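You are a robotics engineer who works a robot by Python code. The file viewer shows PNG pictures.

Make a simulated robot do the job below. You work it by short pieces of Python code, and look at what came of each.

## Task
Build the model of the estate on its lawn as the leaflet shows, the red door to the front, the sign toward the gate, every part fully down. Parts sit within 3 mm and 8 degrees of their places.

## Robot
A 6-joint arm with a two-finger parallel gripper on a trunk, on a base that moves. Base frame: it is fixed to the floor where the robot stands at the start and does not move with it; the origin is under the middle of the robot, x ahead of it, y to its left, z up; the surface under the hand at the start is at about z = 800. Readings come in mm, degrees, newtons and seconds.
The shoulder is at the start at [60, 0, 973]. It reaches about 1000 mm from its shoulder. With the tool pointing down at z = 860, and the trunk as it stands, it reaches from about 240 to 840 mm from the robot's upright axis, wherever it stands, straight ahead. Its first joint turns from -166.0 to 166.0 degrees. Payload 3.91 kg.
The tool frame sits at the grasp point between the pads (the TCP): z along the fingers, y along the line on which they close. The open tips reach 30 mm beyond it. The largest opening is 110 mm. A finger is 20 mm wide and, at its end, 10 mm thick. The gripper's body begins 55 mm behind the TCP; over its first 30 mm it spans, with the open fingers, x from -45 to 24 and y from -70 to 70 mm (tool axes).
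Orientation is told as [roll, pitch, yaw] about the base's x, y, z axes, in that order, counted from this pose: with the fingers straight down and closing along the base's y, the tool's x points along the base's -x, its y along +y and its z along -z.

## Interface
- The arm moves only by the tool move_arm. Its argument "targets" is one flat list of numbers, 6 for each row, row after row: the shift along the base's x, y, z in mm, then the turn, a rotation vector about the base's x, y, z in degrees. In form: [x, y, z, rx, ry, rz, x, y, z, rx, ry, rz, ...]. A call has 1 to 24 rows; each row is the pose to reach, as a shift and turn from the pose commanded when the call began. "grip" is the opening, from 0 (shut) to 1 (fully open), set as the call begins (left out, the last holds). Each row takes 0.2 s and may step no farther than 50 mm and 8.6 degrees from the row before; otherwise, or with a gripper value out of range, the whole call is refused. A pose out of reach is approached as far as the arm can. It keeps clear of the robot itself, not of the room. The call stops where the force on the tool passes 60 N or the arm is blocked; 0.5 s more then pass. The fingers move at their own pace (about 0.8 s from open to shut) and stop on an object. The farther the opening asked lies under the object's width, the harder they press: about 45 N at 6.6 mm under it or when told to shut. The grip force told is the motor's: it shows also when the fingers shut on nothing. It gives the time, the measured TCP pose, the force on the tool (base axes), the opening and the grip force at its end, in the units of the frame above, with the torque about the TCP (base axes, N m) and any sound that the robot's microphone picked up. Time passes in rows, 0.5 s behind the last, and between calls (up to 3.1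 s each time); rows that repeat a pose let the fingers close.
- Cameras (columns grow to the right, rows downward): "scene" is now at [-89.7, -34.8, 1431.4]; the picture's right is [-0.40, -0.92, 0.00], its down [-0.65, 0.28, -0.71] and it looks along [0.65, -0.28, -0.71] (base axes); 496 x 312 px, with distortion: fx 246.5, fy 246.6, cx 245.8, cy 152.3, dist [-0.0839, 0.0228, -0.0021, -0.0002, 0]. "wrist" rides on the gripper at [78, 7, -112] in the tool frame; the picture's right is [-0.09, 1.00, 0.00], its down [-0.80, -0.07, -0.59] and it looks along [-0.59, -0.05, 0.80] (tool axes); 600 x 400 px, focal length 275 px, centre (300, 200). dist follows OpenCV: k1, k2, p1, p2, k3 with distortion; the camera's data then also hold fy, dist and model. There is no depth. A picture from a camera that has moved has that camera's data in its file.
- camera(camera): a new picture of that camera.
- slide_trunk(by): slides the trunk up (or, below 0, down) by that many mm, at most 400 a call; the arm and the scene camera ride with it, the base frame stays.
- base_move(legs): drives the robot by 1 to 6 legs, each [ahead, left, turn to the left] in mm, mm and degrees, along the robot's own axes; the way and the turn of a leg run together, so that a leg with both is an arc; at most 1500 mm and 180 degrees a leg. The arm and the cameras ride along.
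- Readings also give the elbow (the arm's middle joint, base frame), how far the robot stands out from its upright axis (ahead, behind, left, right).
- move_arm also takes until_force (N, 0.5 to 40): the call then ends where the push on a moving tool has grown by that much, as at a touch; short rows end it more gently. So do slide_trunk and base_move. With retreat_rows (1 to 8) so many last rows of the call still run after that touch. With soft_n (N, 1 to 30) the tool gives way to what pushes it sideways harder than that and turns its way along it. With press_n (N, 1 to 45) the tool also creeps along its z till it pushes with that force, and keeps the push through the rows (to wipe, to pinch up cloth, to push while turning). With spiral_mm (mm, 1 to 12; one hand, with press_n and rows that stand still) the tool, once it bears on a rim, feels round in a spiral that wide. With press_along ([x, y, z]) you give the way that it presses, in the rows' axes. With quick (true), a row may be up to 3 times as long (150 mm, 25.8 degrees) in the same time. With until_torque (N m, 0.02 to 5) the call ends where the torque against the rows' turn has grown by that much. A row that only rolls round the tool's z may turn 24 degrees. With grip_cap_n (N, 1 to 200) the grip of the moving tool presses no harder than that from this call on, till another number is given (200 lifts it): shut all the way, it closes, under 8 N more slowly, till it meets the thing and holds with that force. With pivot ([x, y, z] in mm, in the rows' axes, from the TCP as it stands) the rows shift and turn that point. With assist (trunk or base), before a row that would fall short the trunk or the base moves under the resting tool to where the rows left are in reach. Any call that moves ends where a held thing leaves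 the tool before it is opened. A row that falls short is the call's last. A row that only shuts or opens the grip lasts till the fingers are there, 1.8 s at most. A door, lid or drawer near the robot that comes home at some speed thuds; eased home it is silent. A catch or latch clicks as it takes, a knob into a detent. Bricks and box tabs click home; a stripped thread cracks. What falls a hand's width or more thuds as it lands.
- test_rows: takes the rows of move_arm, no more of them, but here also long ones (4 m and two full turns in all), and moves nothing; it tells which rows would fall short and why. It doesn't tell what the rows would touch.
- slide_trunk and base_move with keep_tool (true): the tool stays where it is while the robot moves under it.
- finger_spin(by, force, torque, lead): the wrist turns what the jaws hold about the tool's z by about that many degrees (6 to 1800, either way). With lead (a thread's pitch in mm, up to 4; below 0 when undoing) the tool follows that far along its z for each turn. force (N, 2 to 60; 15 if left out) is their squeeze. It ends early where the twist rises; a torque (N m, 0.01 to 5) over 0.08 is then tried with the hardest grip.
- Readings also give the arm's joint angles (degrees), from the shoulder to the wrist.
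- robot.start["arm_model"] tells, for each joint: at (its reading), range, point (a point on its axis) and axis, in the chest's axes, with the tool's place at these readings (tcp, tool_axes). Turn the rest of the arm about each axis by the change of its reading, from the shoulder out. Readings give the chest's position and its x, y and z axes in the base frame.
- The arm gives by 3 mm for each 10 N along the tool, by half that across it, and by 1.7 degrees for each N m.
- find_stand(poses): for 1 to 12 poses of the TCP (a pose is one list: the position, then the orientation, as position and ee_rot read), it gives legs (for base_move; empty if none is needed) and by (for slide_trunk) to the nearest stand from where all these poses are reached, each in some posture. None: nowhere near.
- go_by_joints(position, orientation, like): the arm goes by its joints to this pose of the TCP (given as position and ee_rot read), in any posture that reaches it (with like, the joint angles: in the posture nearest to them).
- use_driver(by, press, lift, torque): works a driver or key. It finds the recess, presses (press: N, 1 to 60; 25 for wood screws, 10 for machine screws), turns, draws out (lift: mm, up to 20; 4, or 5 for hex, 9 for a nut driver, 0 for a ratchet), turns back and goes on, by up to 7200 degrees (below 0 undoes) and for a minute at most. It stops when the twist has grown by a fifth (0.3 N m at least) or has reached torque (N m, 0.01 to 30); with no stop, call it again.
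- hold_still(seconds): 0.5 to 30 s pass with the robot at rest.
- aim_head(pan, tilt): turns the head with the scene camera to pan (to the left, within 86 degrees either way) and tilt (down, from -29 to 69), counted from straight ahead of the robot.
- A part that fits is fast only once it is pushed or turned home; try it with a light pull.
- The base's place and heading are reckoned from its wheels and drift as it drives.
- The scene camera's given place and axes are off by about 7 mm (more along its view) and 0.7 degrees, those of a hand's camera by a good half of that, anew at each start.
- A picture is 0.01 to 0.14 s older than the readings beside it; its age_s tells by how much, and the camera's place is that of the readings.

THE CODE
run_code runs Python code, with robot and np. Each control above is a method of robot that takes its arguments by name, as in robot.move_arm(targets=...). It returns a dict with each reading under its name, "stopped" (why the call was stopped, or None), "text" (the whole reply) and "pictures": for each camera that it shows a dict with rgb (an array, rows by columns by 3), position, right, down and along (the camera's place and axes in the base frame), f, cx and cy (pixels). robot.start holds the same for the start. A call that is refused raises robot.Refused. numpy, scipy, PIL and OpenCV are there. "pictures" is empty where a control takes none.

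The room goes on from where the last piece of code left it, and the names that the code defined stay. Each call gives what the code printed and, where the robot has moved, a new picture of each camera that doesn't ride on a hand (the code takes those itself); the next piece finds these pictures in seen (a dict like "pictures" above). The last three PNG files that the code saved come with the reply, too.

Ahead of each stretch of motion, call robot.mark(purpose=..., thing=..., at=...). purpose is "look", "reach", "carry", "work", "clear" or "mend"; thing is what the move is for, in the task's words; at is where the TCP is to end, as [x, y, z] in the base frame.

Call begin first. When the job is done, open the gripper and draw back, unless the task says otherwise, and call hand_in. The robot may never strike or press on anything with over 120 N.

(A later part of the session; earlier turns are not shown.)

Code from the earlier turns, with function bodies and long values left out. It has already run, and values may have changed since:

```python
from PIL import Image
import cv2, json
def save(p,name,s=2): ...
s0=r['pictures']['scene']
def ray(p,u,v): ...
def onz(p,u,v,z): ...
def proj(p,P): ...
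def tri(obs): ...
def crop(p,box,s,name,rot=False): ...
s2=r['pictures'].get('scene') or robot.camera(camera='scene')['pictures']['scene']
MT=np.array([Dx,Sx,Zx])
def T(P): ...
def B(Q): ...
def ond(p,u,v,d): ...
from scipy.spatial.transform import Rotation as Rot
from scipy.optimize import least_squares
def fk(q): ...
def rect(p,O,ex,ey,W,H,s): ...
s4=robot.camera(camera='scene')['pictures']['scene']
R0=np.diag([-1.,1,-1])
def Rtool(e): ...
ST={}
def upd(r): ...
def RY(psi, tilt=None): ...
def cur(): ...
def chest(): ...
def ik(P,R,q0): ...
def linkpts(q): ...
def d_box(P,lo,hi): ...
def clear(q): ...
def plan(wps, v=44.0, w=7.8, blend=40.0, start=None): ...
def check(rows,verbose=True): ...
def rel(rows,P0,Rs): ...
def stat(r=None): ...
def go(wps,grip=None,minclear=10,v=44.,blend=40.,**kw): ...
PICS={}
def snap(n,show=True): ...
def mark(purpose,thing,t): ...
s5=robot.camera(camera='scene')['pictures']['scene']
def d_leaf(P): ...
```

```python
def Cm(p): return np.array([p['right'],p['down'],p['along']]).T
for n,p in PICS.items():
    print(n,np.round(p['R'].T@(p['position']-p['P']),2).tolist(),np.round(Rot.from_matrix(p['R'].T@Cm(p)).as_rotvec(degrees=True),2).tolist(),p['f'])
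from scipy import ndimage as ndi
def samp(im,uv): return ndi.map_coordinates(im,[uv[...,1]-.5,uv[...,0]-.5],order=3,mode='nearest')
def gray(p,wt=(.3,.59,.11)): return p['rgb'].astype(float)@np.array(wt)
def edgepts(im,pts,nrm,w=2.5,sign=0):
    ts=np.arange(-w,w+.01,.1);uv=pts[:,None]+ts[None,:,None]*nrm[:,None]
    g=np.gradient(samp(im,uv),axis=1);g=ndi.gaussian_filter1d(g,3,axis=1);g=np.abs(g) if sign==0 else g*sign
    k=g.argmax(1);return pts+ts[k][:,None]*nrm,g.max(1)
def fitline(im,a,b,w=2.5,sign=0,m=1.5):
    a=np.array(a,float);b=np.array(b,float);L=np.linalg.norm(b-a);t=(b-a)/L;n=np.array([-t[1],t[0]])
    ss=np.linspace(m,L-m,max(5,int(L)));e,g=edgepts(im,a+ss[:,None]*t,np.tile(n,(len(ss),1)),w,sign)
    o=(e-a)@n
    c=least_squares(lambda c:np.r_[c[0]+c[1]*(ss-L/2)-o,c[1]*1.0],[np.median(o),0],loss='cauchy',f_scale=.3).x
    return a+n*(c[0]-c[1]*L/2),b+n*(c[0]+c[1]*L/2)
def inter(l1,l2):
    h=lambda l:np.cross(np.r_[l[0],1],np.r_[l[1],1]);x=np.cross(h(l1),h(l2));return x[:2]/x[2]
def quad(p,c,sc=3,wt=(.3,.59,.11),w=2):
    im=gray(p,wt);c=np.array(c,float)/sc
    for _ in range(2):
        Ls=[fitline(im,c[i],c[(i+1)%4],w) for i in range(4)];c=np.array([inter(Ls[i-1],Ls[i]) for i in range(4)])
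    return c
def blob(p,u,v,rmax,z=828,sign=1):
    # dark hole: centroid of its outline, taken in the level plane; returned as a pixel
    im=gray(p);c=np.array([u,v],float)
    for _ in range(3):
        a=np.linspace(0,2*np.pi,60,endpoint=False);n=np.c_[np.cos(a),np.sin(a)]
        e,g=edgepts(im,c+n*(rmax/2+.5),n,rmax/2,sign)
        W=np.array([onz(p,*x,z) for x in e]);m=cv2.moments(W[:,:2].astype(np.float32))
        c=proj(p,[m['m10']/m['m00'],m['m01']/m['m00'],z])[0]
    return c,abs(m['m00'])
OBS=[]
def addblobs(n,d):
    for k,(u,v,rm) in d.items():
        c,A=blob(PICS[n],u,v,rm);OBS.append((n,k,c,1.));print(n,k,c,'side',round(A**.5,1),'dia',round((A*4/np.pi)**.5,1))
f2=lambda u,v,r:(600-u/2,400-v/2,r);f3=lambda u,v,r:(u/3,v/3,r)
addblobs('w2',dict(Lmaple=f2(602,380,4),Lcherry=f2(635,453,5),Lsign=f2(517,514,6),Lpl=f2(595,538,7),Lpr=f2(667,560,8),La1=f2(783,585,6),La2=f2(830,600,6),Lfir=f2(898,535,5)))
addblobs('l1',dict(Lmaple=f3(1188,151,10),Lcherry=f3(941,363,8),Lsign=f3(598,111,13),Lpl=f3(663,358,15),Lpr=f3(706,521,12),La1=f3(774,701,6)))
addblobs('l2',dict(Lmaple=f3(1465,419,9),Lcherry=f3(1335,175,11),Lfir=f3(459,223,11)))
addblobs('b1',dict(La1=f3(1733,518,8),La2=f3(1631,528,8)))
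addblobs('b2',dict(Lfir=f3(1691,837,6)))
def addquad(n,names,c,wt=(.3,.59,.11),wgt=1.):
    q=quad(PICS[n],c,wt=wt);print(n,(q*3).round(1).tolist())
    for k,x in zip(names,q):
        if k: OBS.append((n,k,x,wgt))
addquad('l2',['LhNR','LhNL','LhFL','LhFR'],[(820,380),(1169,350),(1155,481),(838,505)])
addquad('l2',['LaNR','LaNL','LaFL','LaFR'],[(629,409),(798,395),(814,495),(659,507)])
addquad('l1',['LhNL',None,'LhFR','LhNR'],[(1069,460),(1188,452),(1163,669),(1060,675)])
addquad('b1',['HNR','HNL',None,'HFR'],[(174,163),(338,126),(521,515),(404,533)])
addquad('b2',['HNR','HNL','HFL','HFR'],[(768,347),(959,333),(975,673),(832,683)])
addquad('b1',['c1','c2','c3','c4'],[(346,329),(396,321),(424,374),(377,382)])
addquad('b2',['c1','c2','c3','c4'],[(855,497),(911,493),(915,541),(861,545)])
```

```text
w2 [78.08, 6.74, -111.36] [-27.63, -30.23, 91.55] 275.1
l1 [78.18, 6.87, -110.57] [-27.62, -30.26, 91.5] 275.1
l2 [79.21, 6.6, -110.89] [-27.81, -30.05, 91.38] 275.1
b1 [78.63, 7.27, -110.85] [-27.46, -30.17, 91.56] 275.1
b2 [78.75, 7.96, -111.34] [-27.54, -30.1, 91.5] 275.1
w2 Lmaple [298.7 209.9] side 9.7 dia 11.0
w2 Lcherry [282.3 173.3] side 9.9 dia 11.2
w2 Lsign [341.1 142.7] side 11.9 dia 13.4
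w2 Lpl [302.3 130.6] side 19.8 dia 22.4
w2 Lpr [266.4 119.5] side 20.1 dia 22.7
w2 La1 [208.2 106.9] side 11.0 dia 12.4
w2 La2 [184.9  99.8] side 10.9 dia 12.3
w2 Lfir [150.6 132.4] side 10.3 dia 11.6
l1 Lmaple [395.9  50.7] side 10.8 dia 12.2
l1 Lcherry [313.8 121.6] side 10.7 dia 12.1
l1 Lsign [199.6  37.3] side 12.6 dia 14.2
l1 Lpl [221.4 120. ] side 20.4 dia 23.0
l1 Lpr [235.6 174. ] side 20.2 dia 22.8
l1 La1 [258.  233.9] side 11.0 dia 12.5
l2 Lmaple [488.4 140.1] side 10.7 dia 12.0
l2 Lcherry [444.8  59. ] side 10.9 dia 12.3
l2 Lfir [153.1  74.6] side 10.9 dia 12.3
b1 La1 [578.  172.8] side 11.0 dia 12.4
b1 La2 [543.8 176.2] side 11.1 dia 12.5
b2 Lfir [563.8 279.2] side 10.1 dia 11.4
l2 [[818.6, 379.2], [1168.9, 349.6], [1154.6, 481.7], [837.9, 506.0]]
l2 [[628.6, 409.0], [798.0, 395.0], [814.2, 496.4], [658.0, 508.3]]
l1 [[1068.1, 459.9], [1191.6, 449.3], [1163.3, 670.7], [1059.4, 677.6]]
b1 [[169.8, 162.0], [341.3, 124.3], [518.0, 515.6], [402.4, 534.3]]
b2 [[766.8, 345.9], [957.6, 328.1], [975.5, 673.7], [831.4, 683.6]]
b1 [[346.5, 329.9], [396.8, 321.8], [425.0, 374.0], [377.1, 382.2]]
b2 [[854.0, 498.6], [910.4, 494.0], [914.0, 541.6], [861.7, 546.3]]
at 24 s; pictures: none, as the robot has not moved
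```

```python
tc0=np.mean([p['R'].T@(p['position']-p['P']) for p in PICS.values()],0)
Rc0=Rot.from_matrix([p['R'].T@Cm(p) for p in PICS.values()]).mean().as_matrix()
CAL=np.zeros(7)
def cam(p,cal=None,src='cam',dp=None):
    cal=CAL if cal is None else cal
    if isinstance(p,str):p=PICS[p]
    if src=='cam': C=Rot.from_matrix(Cm(p)).as_matrix();o=p['position']
    else: C=p['R']@Rc0;o=p['P']+p['R']@tc0
    Rt=C@Rc0.T
    o=o+Rt@cal[:3];C=C@Rot.from_rotvec(cal[3:6],degrees=True).as_matrix()
    if dp is not None: o=o+dp[:3];C=Rot.from_rotvec(dp[3:],degrees=True).as_matrix()@C
    return dict(position=o,right=C[:,0],down=C[:,1],along=C[:,2],f=p['f']*(1+cal[6]/100),cx=p['cx'],cy=p['cy'],rgb=p['rgb'])
def BA(src='cam',sp=.05,sr=.01,sf=.01,extra=None,verbose=True):
    names=sorted({o[1] for o in OBS});pn=sorted({o[0] for o in OBS})
    X0=[]
    for k in names:
        ob=[(cam(o[0]),*o[2]) for o in OBS if o[1]==k]
        X0.append(onz(*ob[0],826) if k[0]=='L' or len(ob)<2 else tri(ob)[0])
    x0=np.r_[CAL,826,np.zeros(6*len(pn)),np.ravel(X0)]
    def f(x):
        dp=x[8:8+6*len(pn)].reshape(-1,6);X=x[8+6*len(pn):].reshape(-1,3)
        cs={n:cam(n,x[:7],src,dp[i]) for i,n in enumerate(pn)}
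        r=[(proj(cs[n],X[names.index(k)])[0]-uv)*w/.25 for n,k,uv,w in OBS]
        return np.r_[np.ravel(r),[(X[i,2]-x[7])/.15 for i,k in enumerate(names) if k[0]=='L'],x[:3]/3,x[3:6]/.35,x[6]/sf,(dp[:,:3]/sp).ravel(),(dp[:,3:]/sr).ravel(),extra(x) if extra else []]
    s=least_squares(f,x0,loss='soft_l1',f_scale=2,x_scale='jac');x=s.x;cov=np.linalg.pinv(s.jac.T@s.jac)
    res=s.fun[:2*len(OBS)].reshape(-1,2)*.25
    if verbose:
        print(src,'cost',round(s.cost,1),'rms',res.std().round(3),'cal',np.round(x[:8],2).tolist(),'sd',np.sqrt(np.diag(cov))[:8].round(2).tolist())
        print([(o[0],o[1],r.round(1).tolist()) for o,r in zip(OBS,res) if np.abs(r).max()>.6])
    return x[:7],x[7],dict(zip(names,T(x[8+6*len(pn):].reshape(-1,3)))),dict(zip(pn,x[8:8+6*len(pn)].reshape(-1,6)))
a=BA('cam');BA('tcp');BA('cam',sf=2);BA('cam',.4,.1);BA('tcp',.4,.1)
for k,v in a[2].items():print(k,v)
print(tc0)
```

```text
cam cost 23.5 rms 0.15 cal [1.47, 3.38, 1.06, -0.12, 0.07, 0.2, 0.0, 823.66] sd [0.37, 0.39, 3.06, 0.06, 0.05, 0.03, 0.01, 3.09]
[]
tcp cost 30.7 rms 0.176 cal [1.64, 5.34, 1.16, -0.28, -0.18, 0.08, 0.0, 823.41] sd [0.38, 0.39, 3.08, 0.06, 0.05, 0.03, 0.01, 3.1]
[]
cam cost 21.8 rms 0.144 cal [2.21, 3.31, 0.97, -0.09, 0.09, 0.2, 0.42, 822.48] sd [0.54, 0.38, 3.05, 0.06, 0.05, 0.03, 0.23, 3.14]
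[]
cam cost 4.1 rms 0.056 cal [0.61, 3.04, 0.06, 0.04, 0.06, 0.12, 0.0, 823.91] sd [0.91, 0.99, 3.0, 0.13, 0.12, 0.09, 0.01, 3.1]
[]
tcp cost 5.4 rms 0.059 cal [0.44, 3.54, 0.08, -0.03, 0.02, 0.05, 0.0, 823.87] sd [0.91, 1.01, 3.0, 0.13, 0.12, 0.09, 0.01, 3.1]
[]
HFL [ 751.  -294.5  603.5]
HFR [ 507.8 -377.7  880.9]
HNL [ 384.3 -338.   880.1]
HNR [ 388.6 -388.   880.4]
La1 [583.4 155.  823.6]
La2 [584.9 112.9 823.6]
LaFL [773.6 156.6 823.7]
LaFR [775.3  96.  823.7]
LaNL [732.8 155.6 823.7]
LaNR [734.6  94.8 823.7]
Lcherry [672.8 327.4 823.7]
Lfir [671.   57.4 823.8]
LhFL [774.7 286.  823.7]
LhFR [778.3 165.3 823.7]
LhNL [723.7 284.3 823.7]
LhNR [727.4 163.6 823.7]
Lmaple [755.7 394.8 823.7]
Lpl [567.8 335.1 823.6]
Lpr [569.9 263.2 823.6]
Lsign [565.5 416.9 823.6]
c1 [ 438.4 -367.3  873.6]
c2 [ 436.9 -350.2  874.1]
c3 [ 454.1 -349.   873.7]
c4 [ 455.5 -365.5  873.9]
[  78.6    7.1 -111. ]
at 24 s; pictures: none, as the robot has not moved
```

```python
a=BA('cam',.15,.03);CAL=a[0].copy();ZL=a[1];PT=a[2]
def toolcam(p=None):
    C=Rc0@Rot.from_rotvec(CAL[3:6],degrees=True).as_matrix()
    return dict(position=tc0+CAL[:3],right=C[:,0],down=C[:,1],along=C[:,2],f=275.1*(1+CAL[6]/100),cx=300,cy=200,rgb=None if p is None else PICS[p]['rgb'])
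def onplane(p,u,v,n,c):
    o,d=ray(p,u,v);n=np.array(n,float);return o+d*(c-o@n)/(d@n)
tcm=toolcam()
for l,r_ in [((619,551),(1168,513)),((588,470),(1177,421)),((528,733),(1257,687))]:
    print(onplane(tcm,l[0]/3,l[1]/3,[0,1,0],-55),onplane(tcm,r_[0]/3,r_[1]/3,[0,1,0],55))
def Z(n,u,v,z,sc=3): return T(onz(cam(n),u/sc,v/sc,z))
def TR(*ob,sc=3):
    X,e=tri([(cam(n),u/sc,v/sc) for n,u,v in ob]);return T(X),e
H=np.array([Z('b2',*x,880.5) for x in [[767.5, 346.5], [958.5, 332], [975.5, 673.7], [831.4, 683.6]]]);print(H,H.mean(0))
def rectinfo(H):
    e=[H[(i+1)%4]-H[i] for i in range(4)];print('centre',H.mean(0),'sides',[round(float(np.linalg.norm(x)),1) for x in e],'ang',[round(float((np.degrees(np.arctan2(x[1],x[0]))+45)%90-45),1) for x in e])
rectinfo(H)
rectinfo(np.array([PT[k] for k in ('LhNR','LhNL','LhFL','LhFR')]));rectinfo(np.array([PT[k] for k in ('LaNR','LaNL','LaFL','LaFR')]))
print('house bottom',TR(('b1',444,102),('b2',944,266)),'board corner',TR(('b1',354,648),('b2',640,740)))
print('annex',TR(('b1',915,212),('b2',1424,427)),TR(('b1',1022,95),('b2',1572,334)),TR(('b1',1043,352),('b2',1502,555)),TR(('b1',1150,257),('b2',1643,481)),TR(('b1',976,166),('b2',1544,405)),TR(('b1',1110,317),('b2',1598,543)))
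print('roof',TR(('b1',1186,76),('b2',1688,312)),TR(('b1',1143,450),('b2',1505,622)))
print('pink foot',TR(('b1',903,530),('b2',1230,673)))
def zoom(n,box,s,name,lines=None,gam=.8,c=None):
    # box in 3x coordinates
    p=PICS[n];x0,y0,x1,y1=[int(b/3) for b in box]
    im=np.clip(255*(p['rgb'][y0:y1,x0:x1]/255.)**gam*1.05,0,255).astype(np.uint8)
    im=cv2.resize(im,None,fx=s,fy=s,interpolation=cv2.INTER_CUBIC)
    for L in lines or []:
        uv=(proj(c or cam(n),L if c else B(L))-[x0,y0])*s-.5
        cv2.polylines(im,[(uv*16).astype(np.int32)],False,(0,255,255),1,cv2.LINE_AA,4)
    Image.fromarray(im).save(name);return x0,y0,s
zoom('b2',(300,390,1500,780),4,'a.png')
zoom('b2',(1140,90,1800,600),7,'b.png')
```

```text
cam cost 10.2 rms 0.078 cal [1.0, 3.38, 0.31, -0.04, 0.06, 0.15, 0.0, 824.09] sd [0.51, 0.57, 3.0, 0.08, 0.07, 0.04, 0.01, 3.04]
[]
[ -7.8 -55.   31.7] [-6.  55.  27.1]
[ 11.5 -55.   30.6] [12.6 55.  28.2]
[ -7.6 -55.  -20.1] [ -6.2  55.  -22.1]
[[ 388.9 -387.8  880.5]
 [ 385.4 -337.7  880.5]
 [ 504.2 -327.4  880.5]
 [ 508.4 -377.6  880.5]] [ 446.7 -357.6  880.5]
centre [ 446.7 -357.6  880.5] sides [50.3, 119.3, 50.3, 120.0] ang [4.0, 4.9, 4.8, 4.9]
centre [751.  224.7 824.1] sides [120.8, 51.0, 120.7, 50.9] ang [1.8, 1.9, 1.8, 2.0]
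centre [754.2 125.6 824.1] sides [61.0, 40.8, 60.7, 40.8] ang [1.8, 1.5, 1.7, 1.7]
house bottom (array([ 385.1, -338.8,  819. ]), [0.3, 0.3]) board corner (array([ 605.8, -480.4,  814.7]), [1.2, 1.2])
annex (array([ 424.5, -189. ,  855.5]), [0.1, 0.1]) (array([ 396.1, -155.9,  854.5]), [0.3, 0.3]) (array([ 469. , -149.8,  862.1]), [0.6, 0.6]) (array([ 441.5, -117. ,  862.1]), [0.9, 0.9]) (array([ 409.7, -171. ,  875. ]), [0.7, 0.7]) (array([ 456.2, -131.2,  873.7]), [0.1, 0.1])
roof (array([ 397.8, -102.4,  830.2]), [0.4, 0.4]) (array([ 525.8, -103.7,  827.1]), [0.8, 0.8])
pink foot (array([ 563.2, -204.3,  814.8]), [0.0, 0.0])
at 24 s; pictures: a.png, b.png
```

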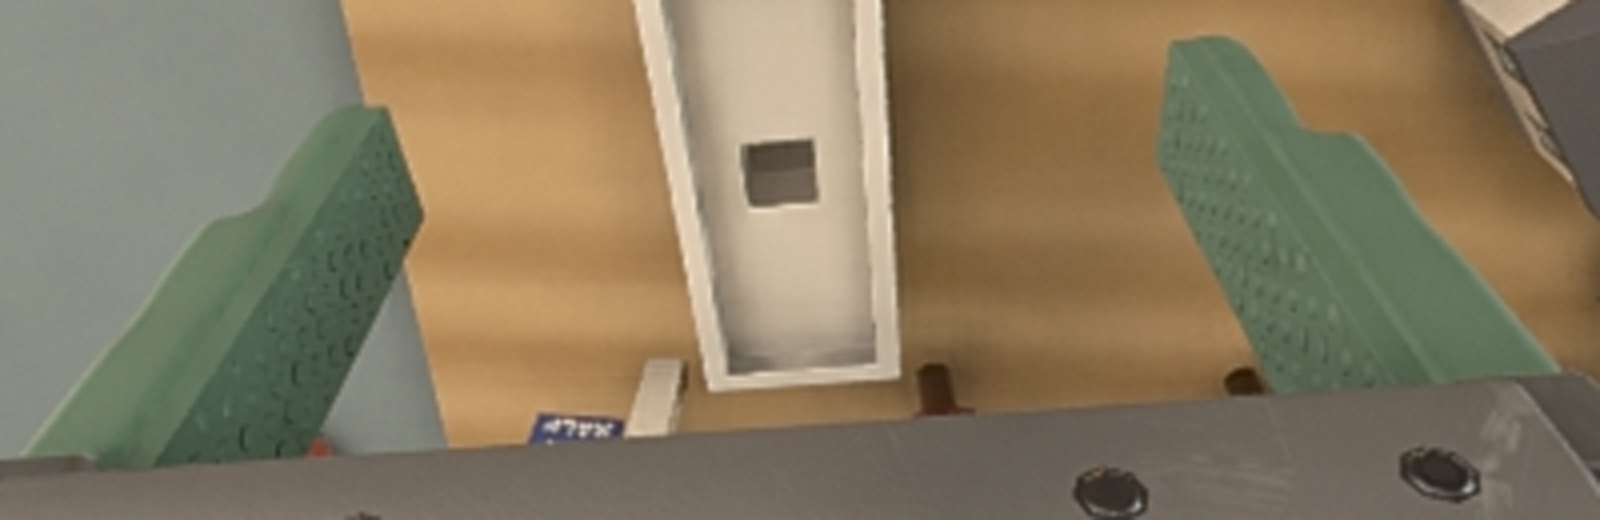

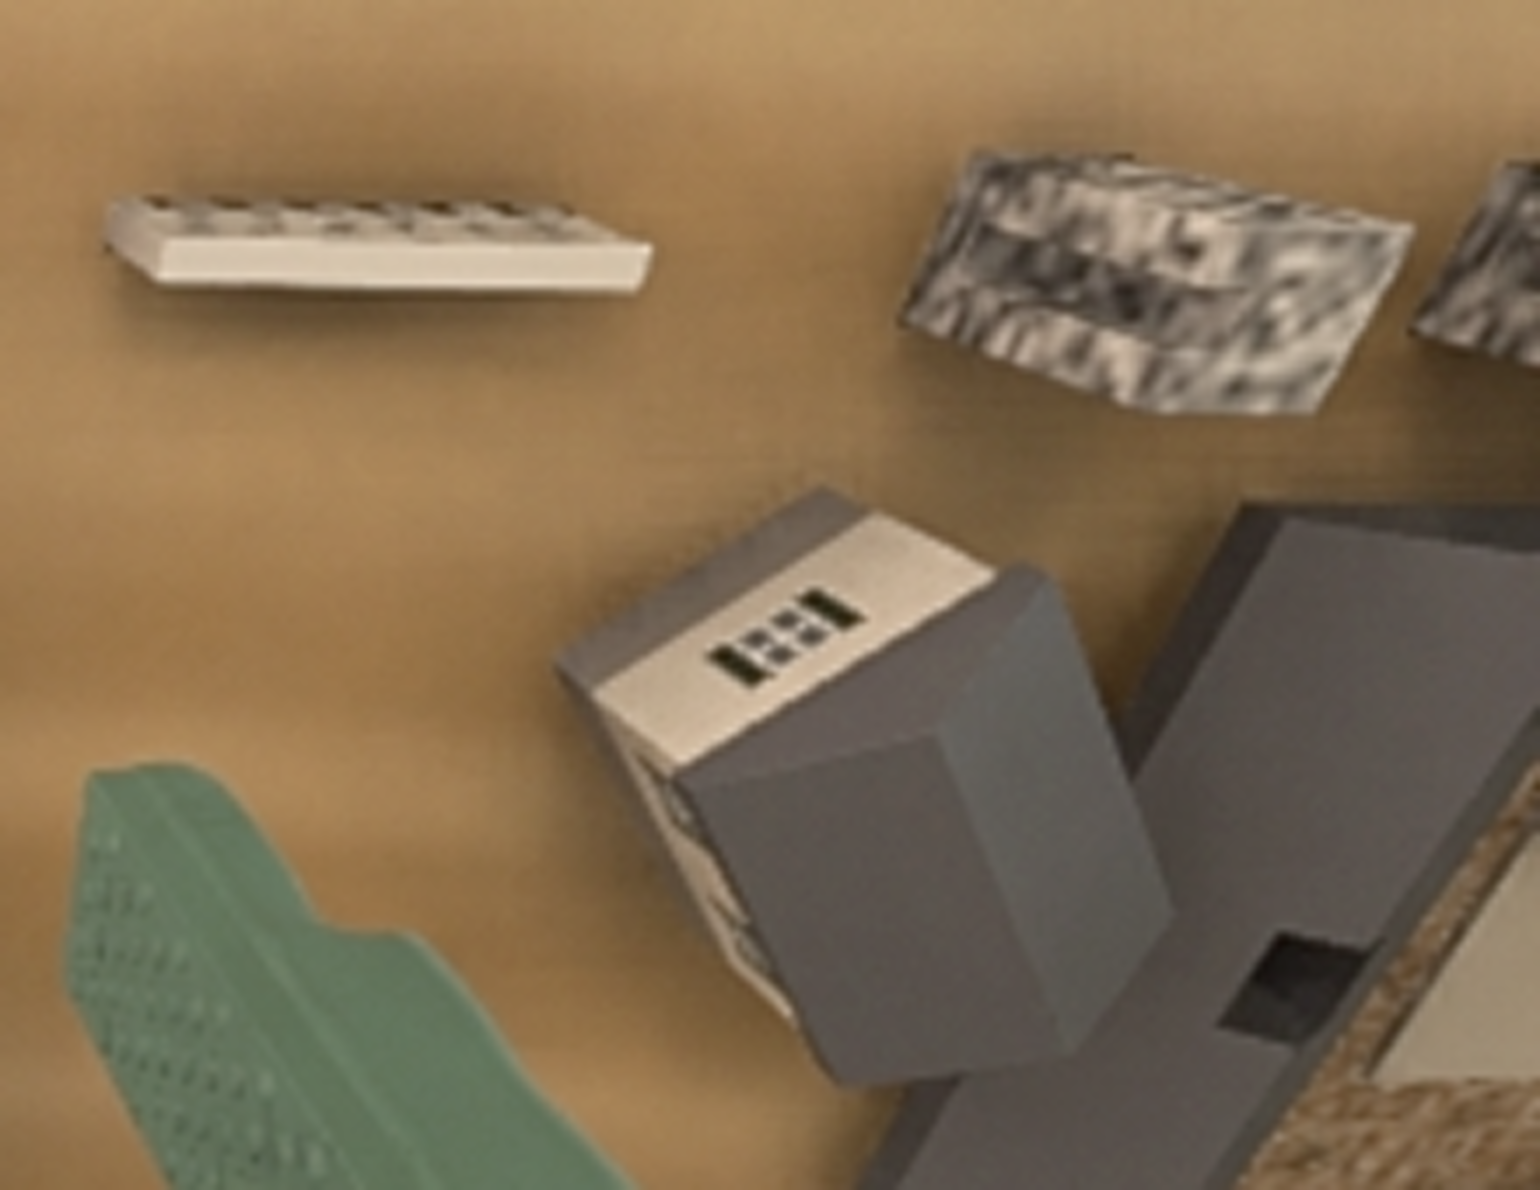

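```python
def poseof(p):
    R=Rot.from_matrix(Cm(p)).as_matrix()@Rc0.T;return p['position']-R@tc0,R
def cur(): return poseof(robot.camera(camera='wrist')['pictures']['wrist'])
def snap(n,show=True):
    p=robot.camera(camera='wrist')['pictures']['wrist'];p['P'],p['R']=np.array(ST['position'],float),Rtool(ST['ee_rot']);p['gap']=ST['finger_gap'];PICS[n]=p
    if show: Image.fromarray(np.clip(255*(p['rgb']/255.)**0.8*1.08,0,255).astype(np.uint8)).resize((1800,1200),Image.BICUBIC).save(n+'.png')
    return p
def where():
    P,R=cur();e=Rot.from_matrix(MT@R@R0.T).as_euler('zyx',degrees=True);print('  at',np.round(T(P),2).tolist(),'psi,ry,rx',np.round(e,2).tolist());return T(P)
def shut(cap):
    r=upd(robot.move_arm(targets=[0]*6,grip=0,grip_cap_n=cap));stat();return r
mark('reach','the house',[446.7,-357.8,868])
r=go([([446.7,-357.8,925],RY(4.9)),([446.7,-357.8,868],RY(4.9))],grip=78,blend=25);print(r['pictures'].keys());where()
snap('h0',False)
shut(30);where();snap('h1')
```

```text
rows 6 clear 188 ('shel', 'shelf', array([ 446.7, -357.8,  875.2])) ikerr 0.0 jointmargin 55 q [ 73.1  62.8   0.   70.9  -0.1  46.3 -53. ]
t 26.0 T [ 447.6 -357.4  868.5] rot [0.0, 0.0, -20.1] psi 4.8 F [-0.6  0.1 -1. ] tq [-0.02, 0.01, 0.0] gap 78.2 gf 0.1 stop None
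  > joints allow a turn about the tool's z of: [220.0, -120.0]
dict_keys([])
  at [447.88, -357.51, 867.58] psi,ry,rx [4.85, 0.01, -0.04]
t 27.8 T [ 447.7 -357.4  868.8] rot [-0.1, -0.3, -20.1] psi 4.8 F [-0.6 -1.1  1.6] tq [-0.12, 0.01, -0.01] gap 49.7 gf 27.8 stop None
  > mean force: [0.1, -0.07, 0.17]
  > joints allow a turn about the tool's z of: [220.0, -120.0]
  at [448.46, -358.1, 868.37] psi,ry,rx [4.9, -0.27, -0.1]
at 28 s; pictures: scene, h1.png
```

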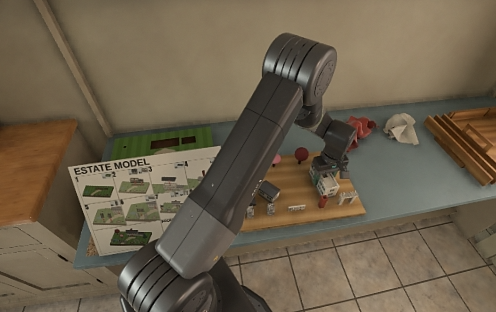

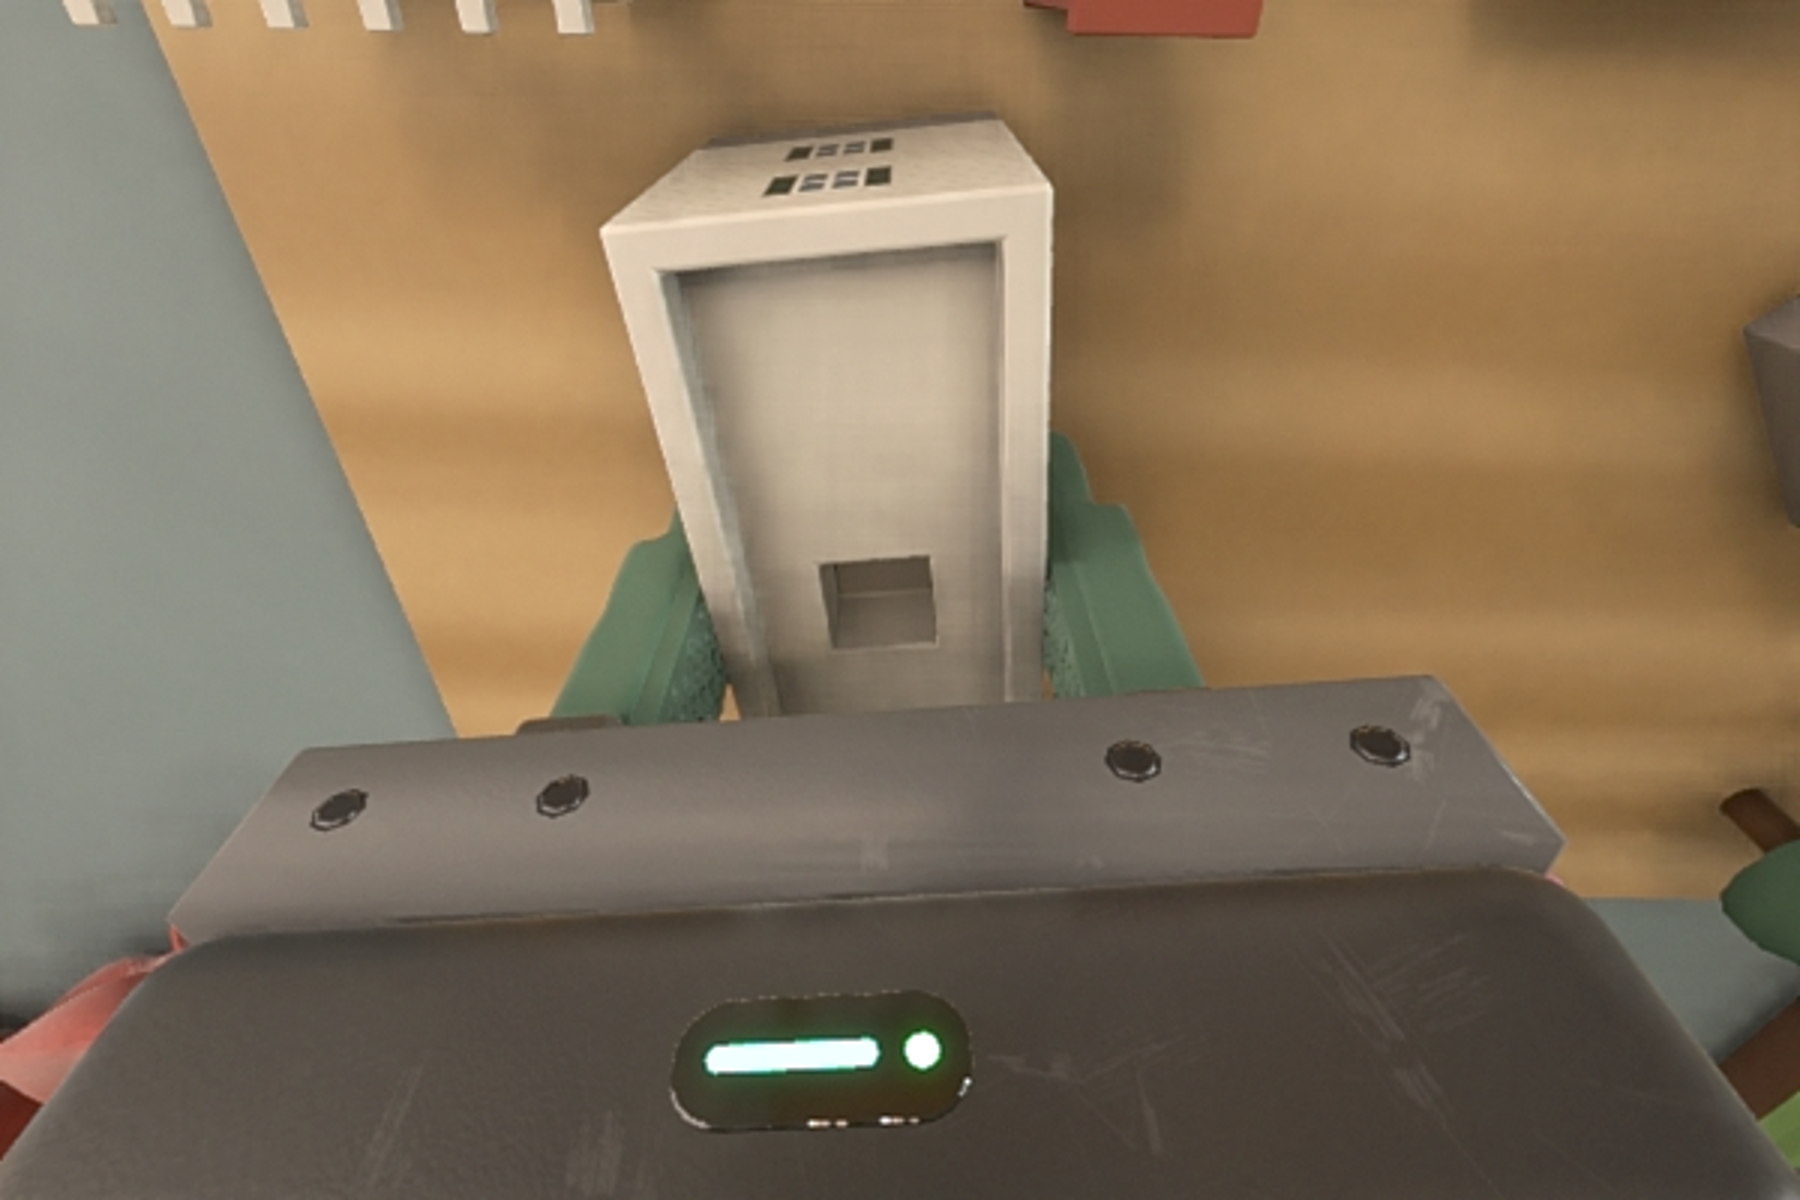

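```python
def shift(a,b,box):
    x0,y0,x1,y1=[int(v/3) for v in box];A=gray(PICS[a])[y0:y1,x0:x1].astype(np.float32);Bm=gray(PICS[b])[y0:y1,x0:x1].astype(np.float32)
    return cv2.findTransformECC(A,Bm,np.eye(2,3,dtype=np.float32),cv2.MOTION_TRANSLATION,(3,100,1e-5),None,1)[1][:,2]
print(shift('h0','h1',(60,0,630,60)),proj(cam('h1'),onz(cam('h0'),125,10,880))-[125,10])
mark('carry','the house',[751,224.7,867])
go([([449,-356,985],RY(4.9)),([620,-130,1015],RY(-45)),([751,205,985],RY(-88.1)),([751,224.7,900],RY(-88.1))],blend=55);where()
snap('h2')
s=robot.camera(camera='scene')['pictures']['scene'];crop(s,(100,60,260,190),8,'a.png')
```

```text
[ 0.1 -0.2] [[ 2.3 -2.4]]
rows 22 clear 16 ('glgr', 'wall', array([751. , 224.7, 900. ])) ikerr 0.0 jointmargin 51 q [ 10.2  65.9   0.   56.1  -0.1  57.9 102.9]
t 33.3 T [750.5 225.2 899.4] rot [-0.1, 0.0, -112.7] psi -87.8 F [-0.3  0.9 -1.6] tq [0.01, -0.02, 0.02] gap 49.7 gf 27.1 stop None
  > joints allow a turn about the tool's z of: [70.0, -270.0]
  at [749.55, 223.8, 898.44] psi,ry,rx [-87.77, 0.13, 0.05]
at 33 s; pictures: scene, h2.png, a.png
```

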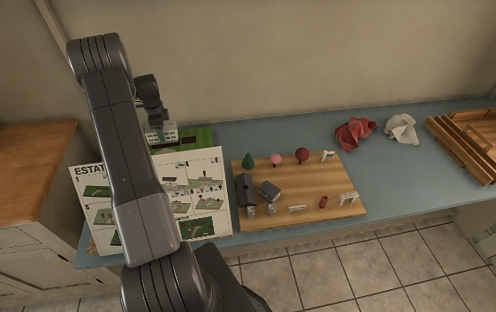

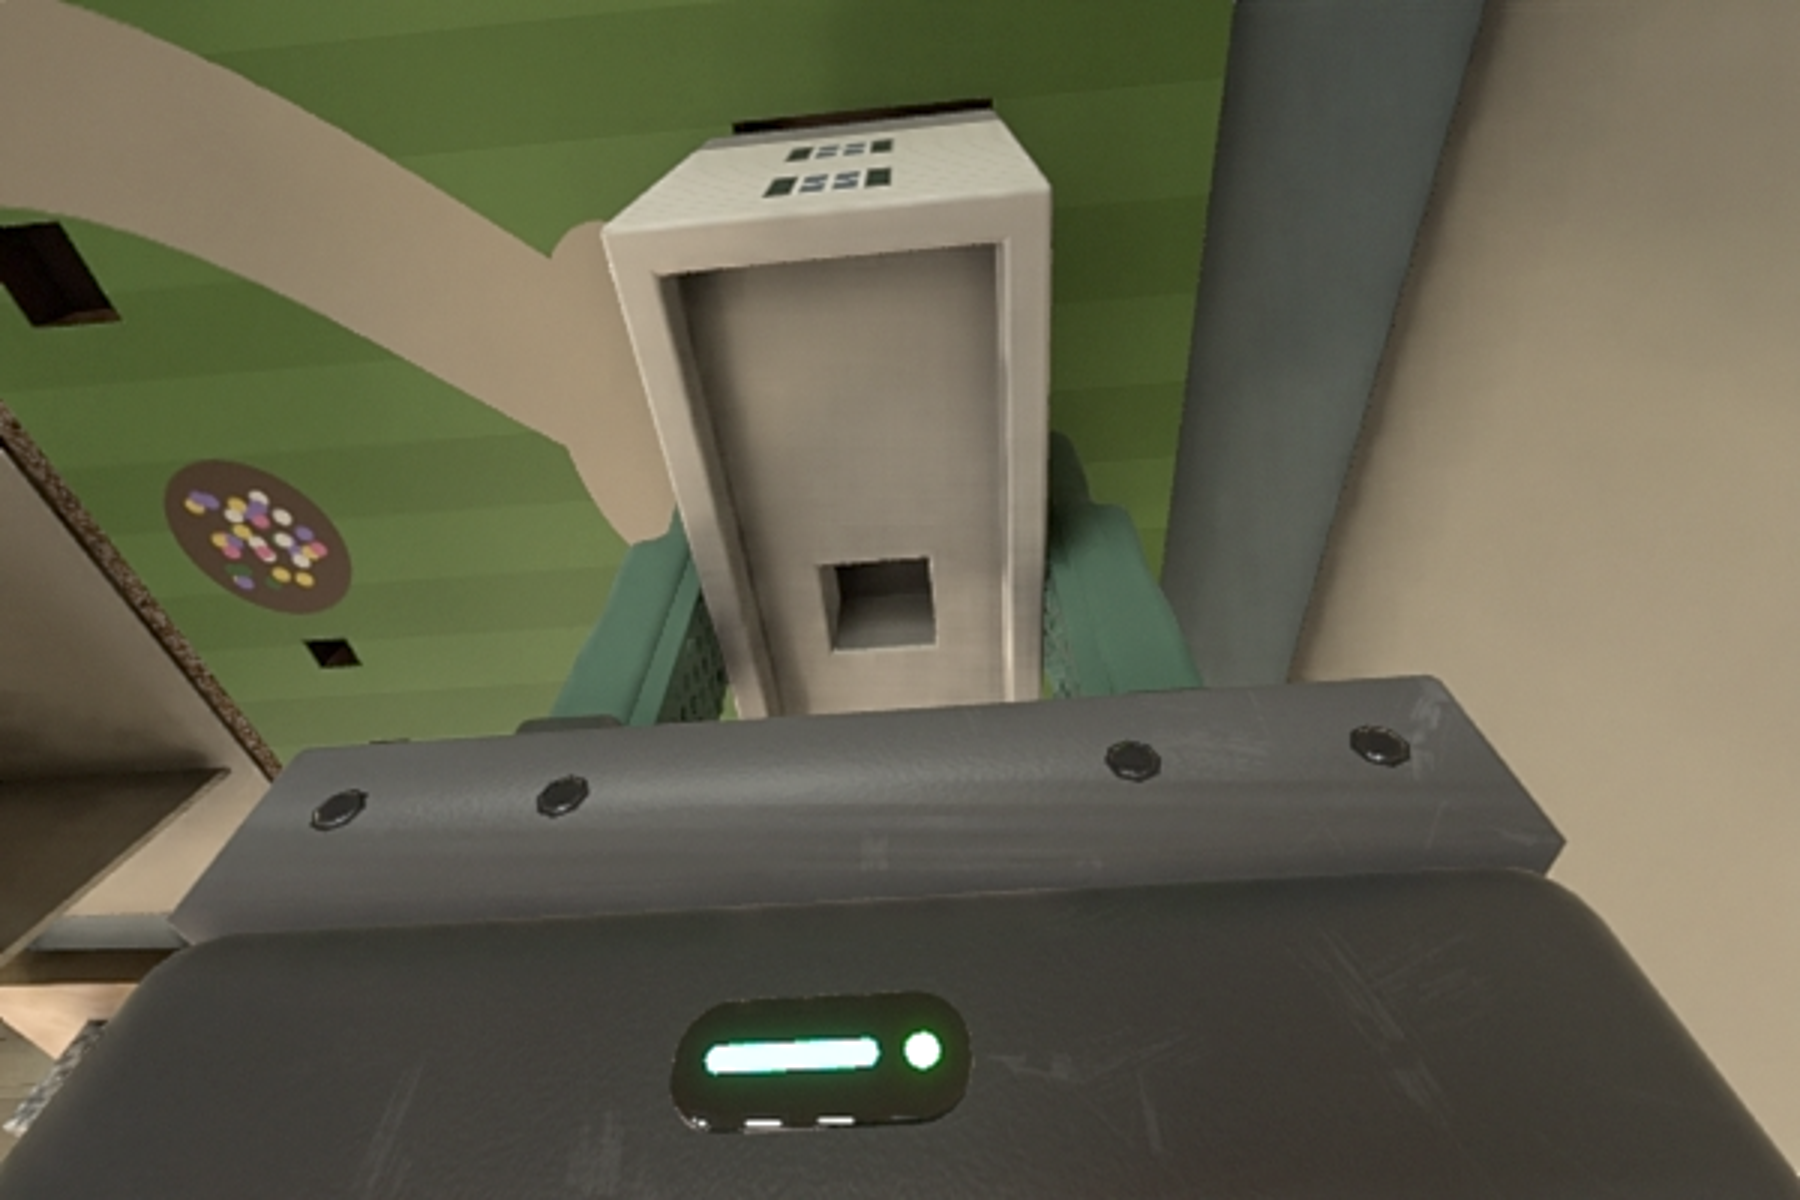

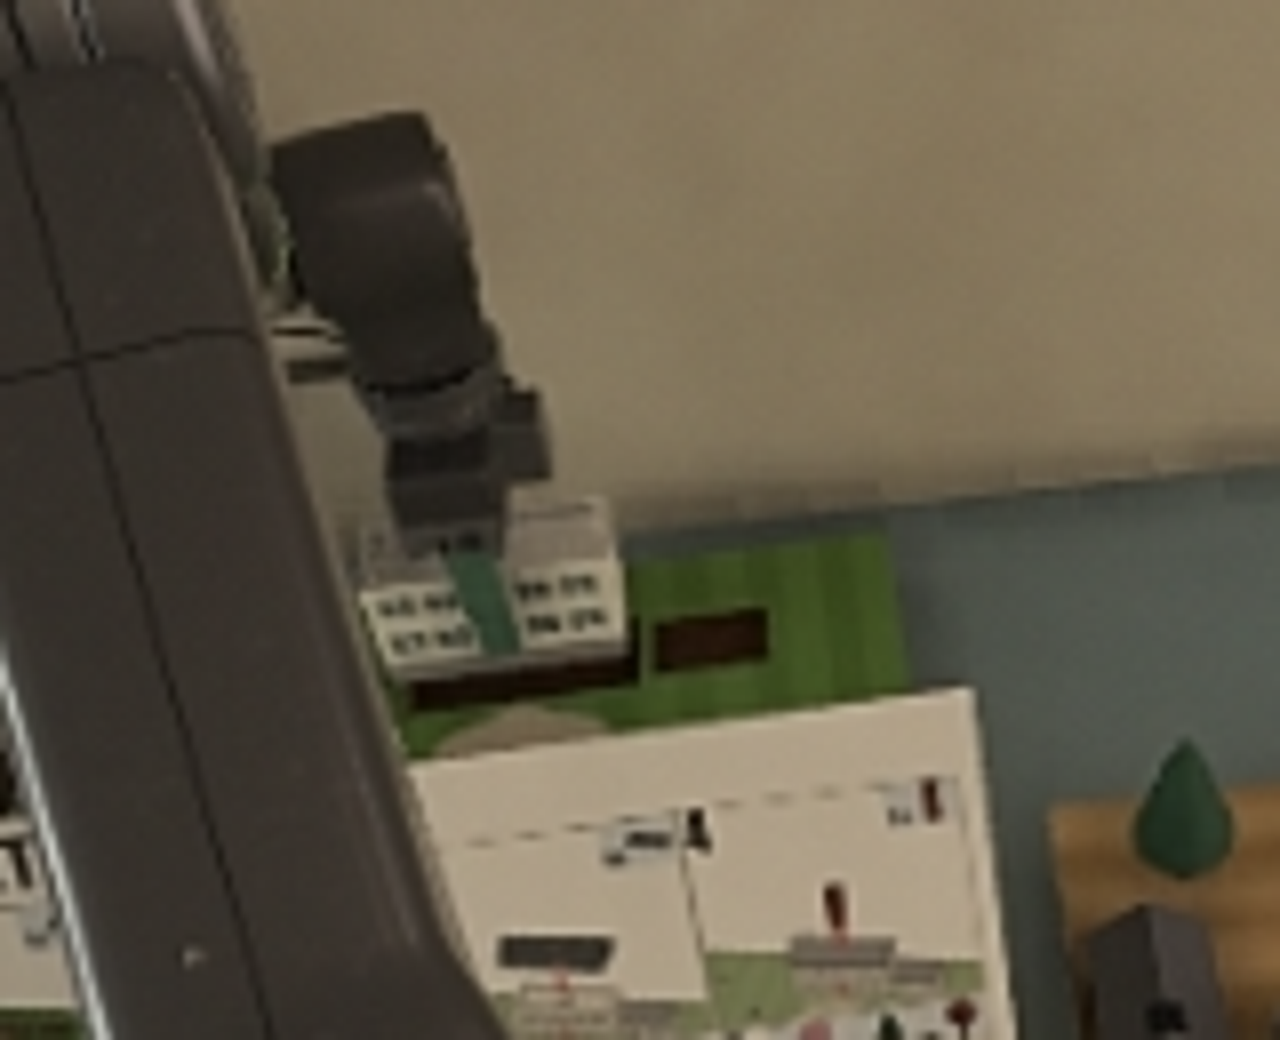

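```python
def rectpts(c,a,b,ang,z):
    t=np.radians(ang);e1=np.array([np.cos(t),np.sin(t),0]);e2=np.array([-np.sin(t),np.cos(t),0]);c=np.array([c[0],c[1],z])
    return np.array([c-e1*a/2-e2*b/2,c-e1*a/2+e2*b/2,c+e1*a/2+e2*b/2,c+e1*a/2-e2*b/2])  # NR,NL,FL,FR
def rsegs(Q,idx=(0,1,2,3)): return [(Q[i],Q[(i+1)%4]) for i in idx]  # 0 near,1 left,2 far,3 right
def part(s,a,b): return (s[0]+(s[1]-s[0])*a,s[0]+(s[1]-s[0])*b)+tuple(s[2:])
def edgefit(fun,x0,sig,ws=(4,2.5,1.5,1.2),name=None,wt=(.3,.59,.11),thr=.25,pad=25):
    # fun(x)-> list of (camera, [segments in the camera's frame])
    x0=np.array(x0,float);x=x0.copy();sig=np.array(sig,float)
    for w in ws:
        M=[]
        for i,(c,segs) in enumerate(fun(x)):
            im0=gray(c,wt)
            for j,sg in enumerate(segs):
                im=gray(c,sg[2]) if len(sg)>2 else im0
                a,b=proj(c,np.array(sg[:2]));L=np.linalg.norm(b-a);t=(b-a)/L;m=min(1.5,L*.25)
                pts=a+np.linspace(m,L-m,max(3,int(L/1.5)))[:,None]*t
                pts=pts[(pts[:,0]>2)&(pts[:,0]<598)&(pts[:,1]>2)&(pts[:,1]<398)]
                if len(pts)<2:continue
                e,g=edgepts(im,pts,np.tile([-t[1],t[0]],(len(pts),1)),w)
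                if (g>thr).sum()>1:M.append((i,j,e[g>thr]))
        def res(x,each=False):
            F=fun(x);out=[]
            for i,j,e in M:
                a,b=proj(F[i][0],np.array(F[i][1][j][:2]));t=(b-a)/np.linalg.norm(b-a);out.append((e-a)@np.array([-t[1],t[0]]))
            if each:return out
            fs=.25*w
            return np.r_[np.concatenate([np.sign(o)*fs*np.sqrt(np.log1p((o/fs)**2))/.2/len(o)**.35 for o in out]),(x-x0)/sig]
        s=least_squares(res,x,x_scale=sig,diff_step=None);x=s.x
    print('fit',np.round(x,2).tolist(),'\n  sd',np.sqrt(np.diag(np.linalg.pinv(s.jac.T@s.jac))).round(2).tolist(),'\n  res',[round(float(np.median(o)),1) for o in res(x,True)])
    if name:
        ims=[]
        for c,segs in fun(x):
            if not segs: continue
            uv=np.array([proj(c,np.array(sg[:2])) for sg in segs]);lo=np.maximum(uv.min((0,1))-pad,0).astype(int);hi=np.minimum(uv.max((0,1))+pad,[600,400]).astype(int)
            s_=min(800/(hi-lo)[1],1100/(hi-lo)[0]);im=np.clip(255*(c['rgb'][lo[1]:hi[1],lo[0]:hi[0]]/255.)**.75,0,255).astype(np.uint8);im=cv2.resize(im,None,fx=s_,fy=s_,interpolation=cv2.INTER_CUBIC)
            for q in uv: cv2.polylines(im,[(((q-lo)*s_-.5)*16).astype(np.int32)],False,(0,255,255),1,cv2.LINE_AA,4)
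            ims.append(np.pad(im,((0,max(0,802-im.shape[0])),(0,4),(0,0))))
        Image.fromarray(np.hstack(ims)).save(name)
    return x
def tcamT(n,dp=np.zeros(6)):
    # camera in the table frame; dp shifts the TCP and turns the tool about it (table axes)
    P,R=posT(n,dp);c=toolcam(n)
    return dict(c,position=P+R@c['position'],right=R@c['right'],down=R@c['down'],along=R@c['along'])
def posT(n,dp=np.zeros(6)):
    p=PICS[n]
    if 'est' in p:P,R=p['est']
    else:
        P,R=poseof(p);P=(P+p['P'])/2;R=Rot.from_matrix([R,p['R']]).mean().as_matrix();p['est']=(P,R)
    return T(P)+dp[:3],Rot.from_rotvec(dp[3:6],degrees=True).as_matrix()@MT@R
LA=1.8
HP=rectpts((751,224.7),51,120.8,LA,ZL);AP=rectpts((754.2,125.6),40.8,60.8,LA,ZL)
def sq(k,a): return rectpts(PT[k],a,a,LA,ZL)
dp=edgefit(lambda x:[(tcamT('h2',x),rsegs(HP,[1])+[part(rsegs(HP)[0],.985,1),part(rsegs(HP)[2],0,.015)]+rsegs(sq('Lpr',20.6))+rsegs(sq('La1',11.3)))],np.zeros(6),[1,1,.7,.12,.12,.2],name='a.png')
def inhand(x,pts):
    # part frame: d,s,z axes as at psi=0, origin at TCP + x[:3]; returns tool-frame points
    return (Rot.from_rotvec(x[3:6],degrees=True).apply(pts)+x[:3])@R0
def hs(x,segs): return [tuple(inhand(x,np.array(s[:2])))+tuple(s[2:]) for s in segs]
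def housem(x):
    Q=rectpts((0,0),120,50,0,0);Qb=rectpts((0,0),120,50,0,-x[6]);S=rsegs(Q)
    return [S[0],part(S[1],0,.35),part(S[3],.6,1),(Q[0],Qb[0]),(Q[1],Qb[1]),(Qb[0],Qb[1])]+rsegs(rectpts((0,0),x[8],x[8],0,-x[7]),[0,1])
xh=edgefit(lambda x:[(toolcam('h2'),hs(x,housem(x)))],[0,0,12,0,0,0,55,6.5,17],[3,1,3,.2,.3,.3,3,.5,.3],name='b.png')
def partworld(n,dp,x,pts):
    P,R=posT(n,dp);return inhand(x,np.atleast_2d(pts))@R.T+P
print(posT('h2',dp)[0]);Q=partworld('h2',dp,xh,rectpts((0,0),120,50,0,-65));print(Q);rectinfo(Q);print(HP)
```

```text
fit [-0.33, 1.23, -0.01, -0.13, -0.03, 0.6] 
  sd [0.21, 0.14, 0.32, 0.07, 0.1, 0.04] 
  res [0.5, 1.0, -0.2, -0.2, -0.2, -0.1, -0.2, -0.1, -0.1, -1.2, 0.6]
fit [-0.76, 0.46, 12.31, -0.05, 0.55, -0.08, 54.2, 7.37, 17.02] 
  sd [0.04, 0.07, 0.16, 0.12, 0.11, 0.09, 0.78, 0.21, 0.17] 
  res [0.2, 0.0, -0.0, -0.3, 0.1, -0.0, -0.1, 0.1]
[749.7 225.7 898.9]
[[722.1 285.8 846.8]
 [772.1 288.2 846.6]
 [777.8 168.3 845.7]
 [727.9 165.9 845.8]]
centre [750.  227.1 846.2] sides [50.0, 120.0, 50.0, 120.0] ang [2.7, 2.7, 2.7, 2.7]
[[727.4 163.5 824.1]
 [723.6 284.3 824.1]
 [774.6 285.9 824.1]
 [778.4 165.1 824.1]]
at 33 s; pictures: a.png, b.png
```

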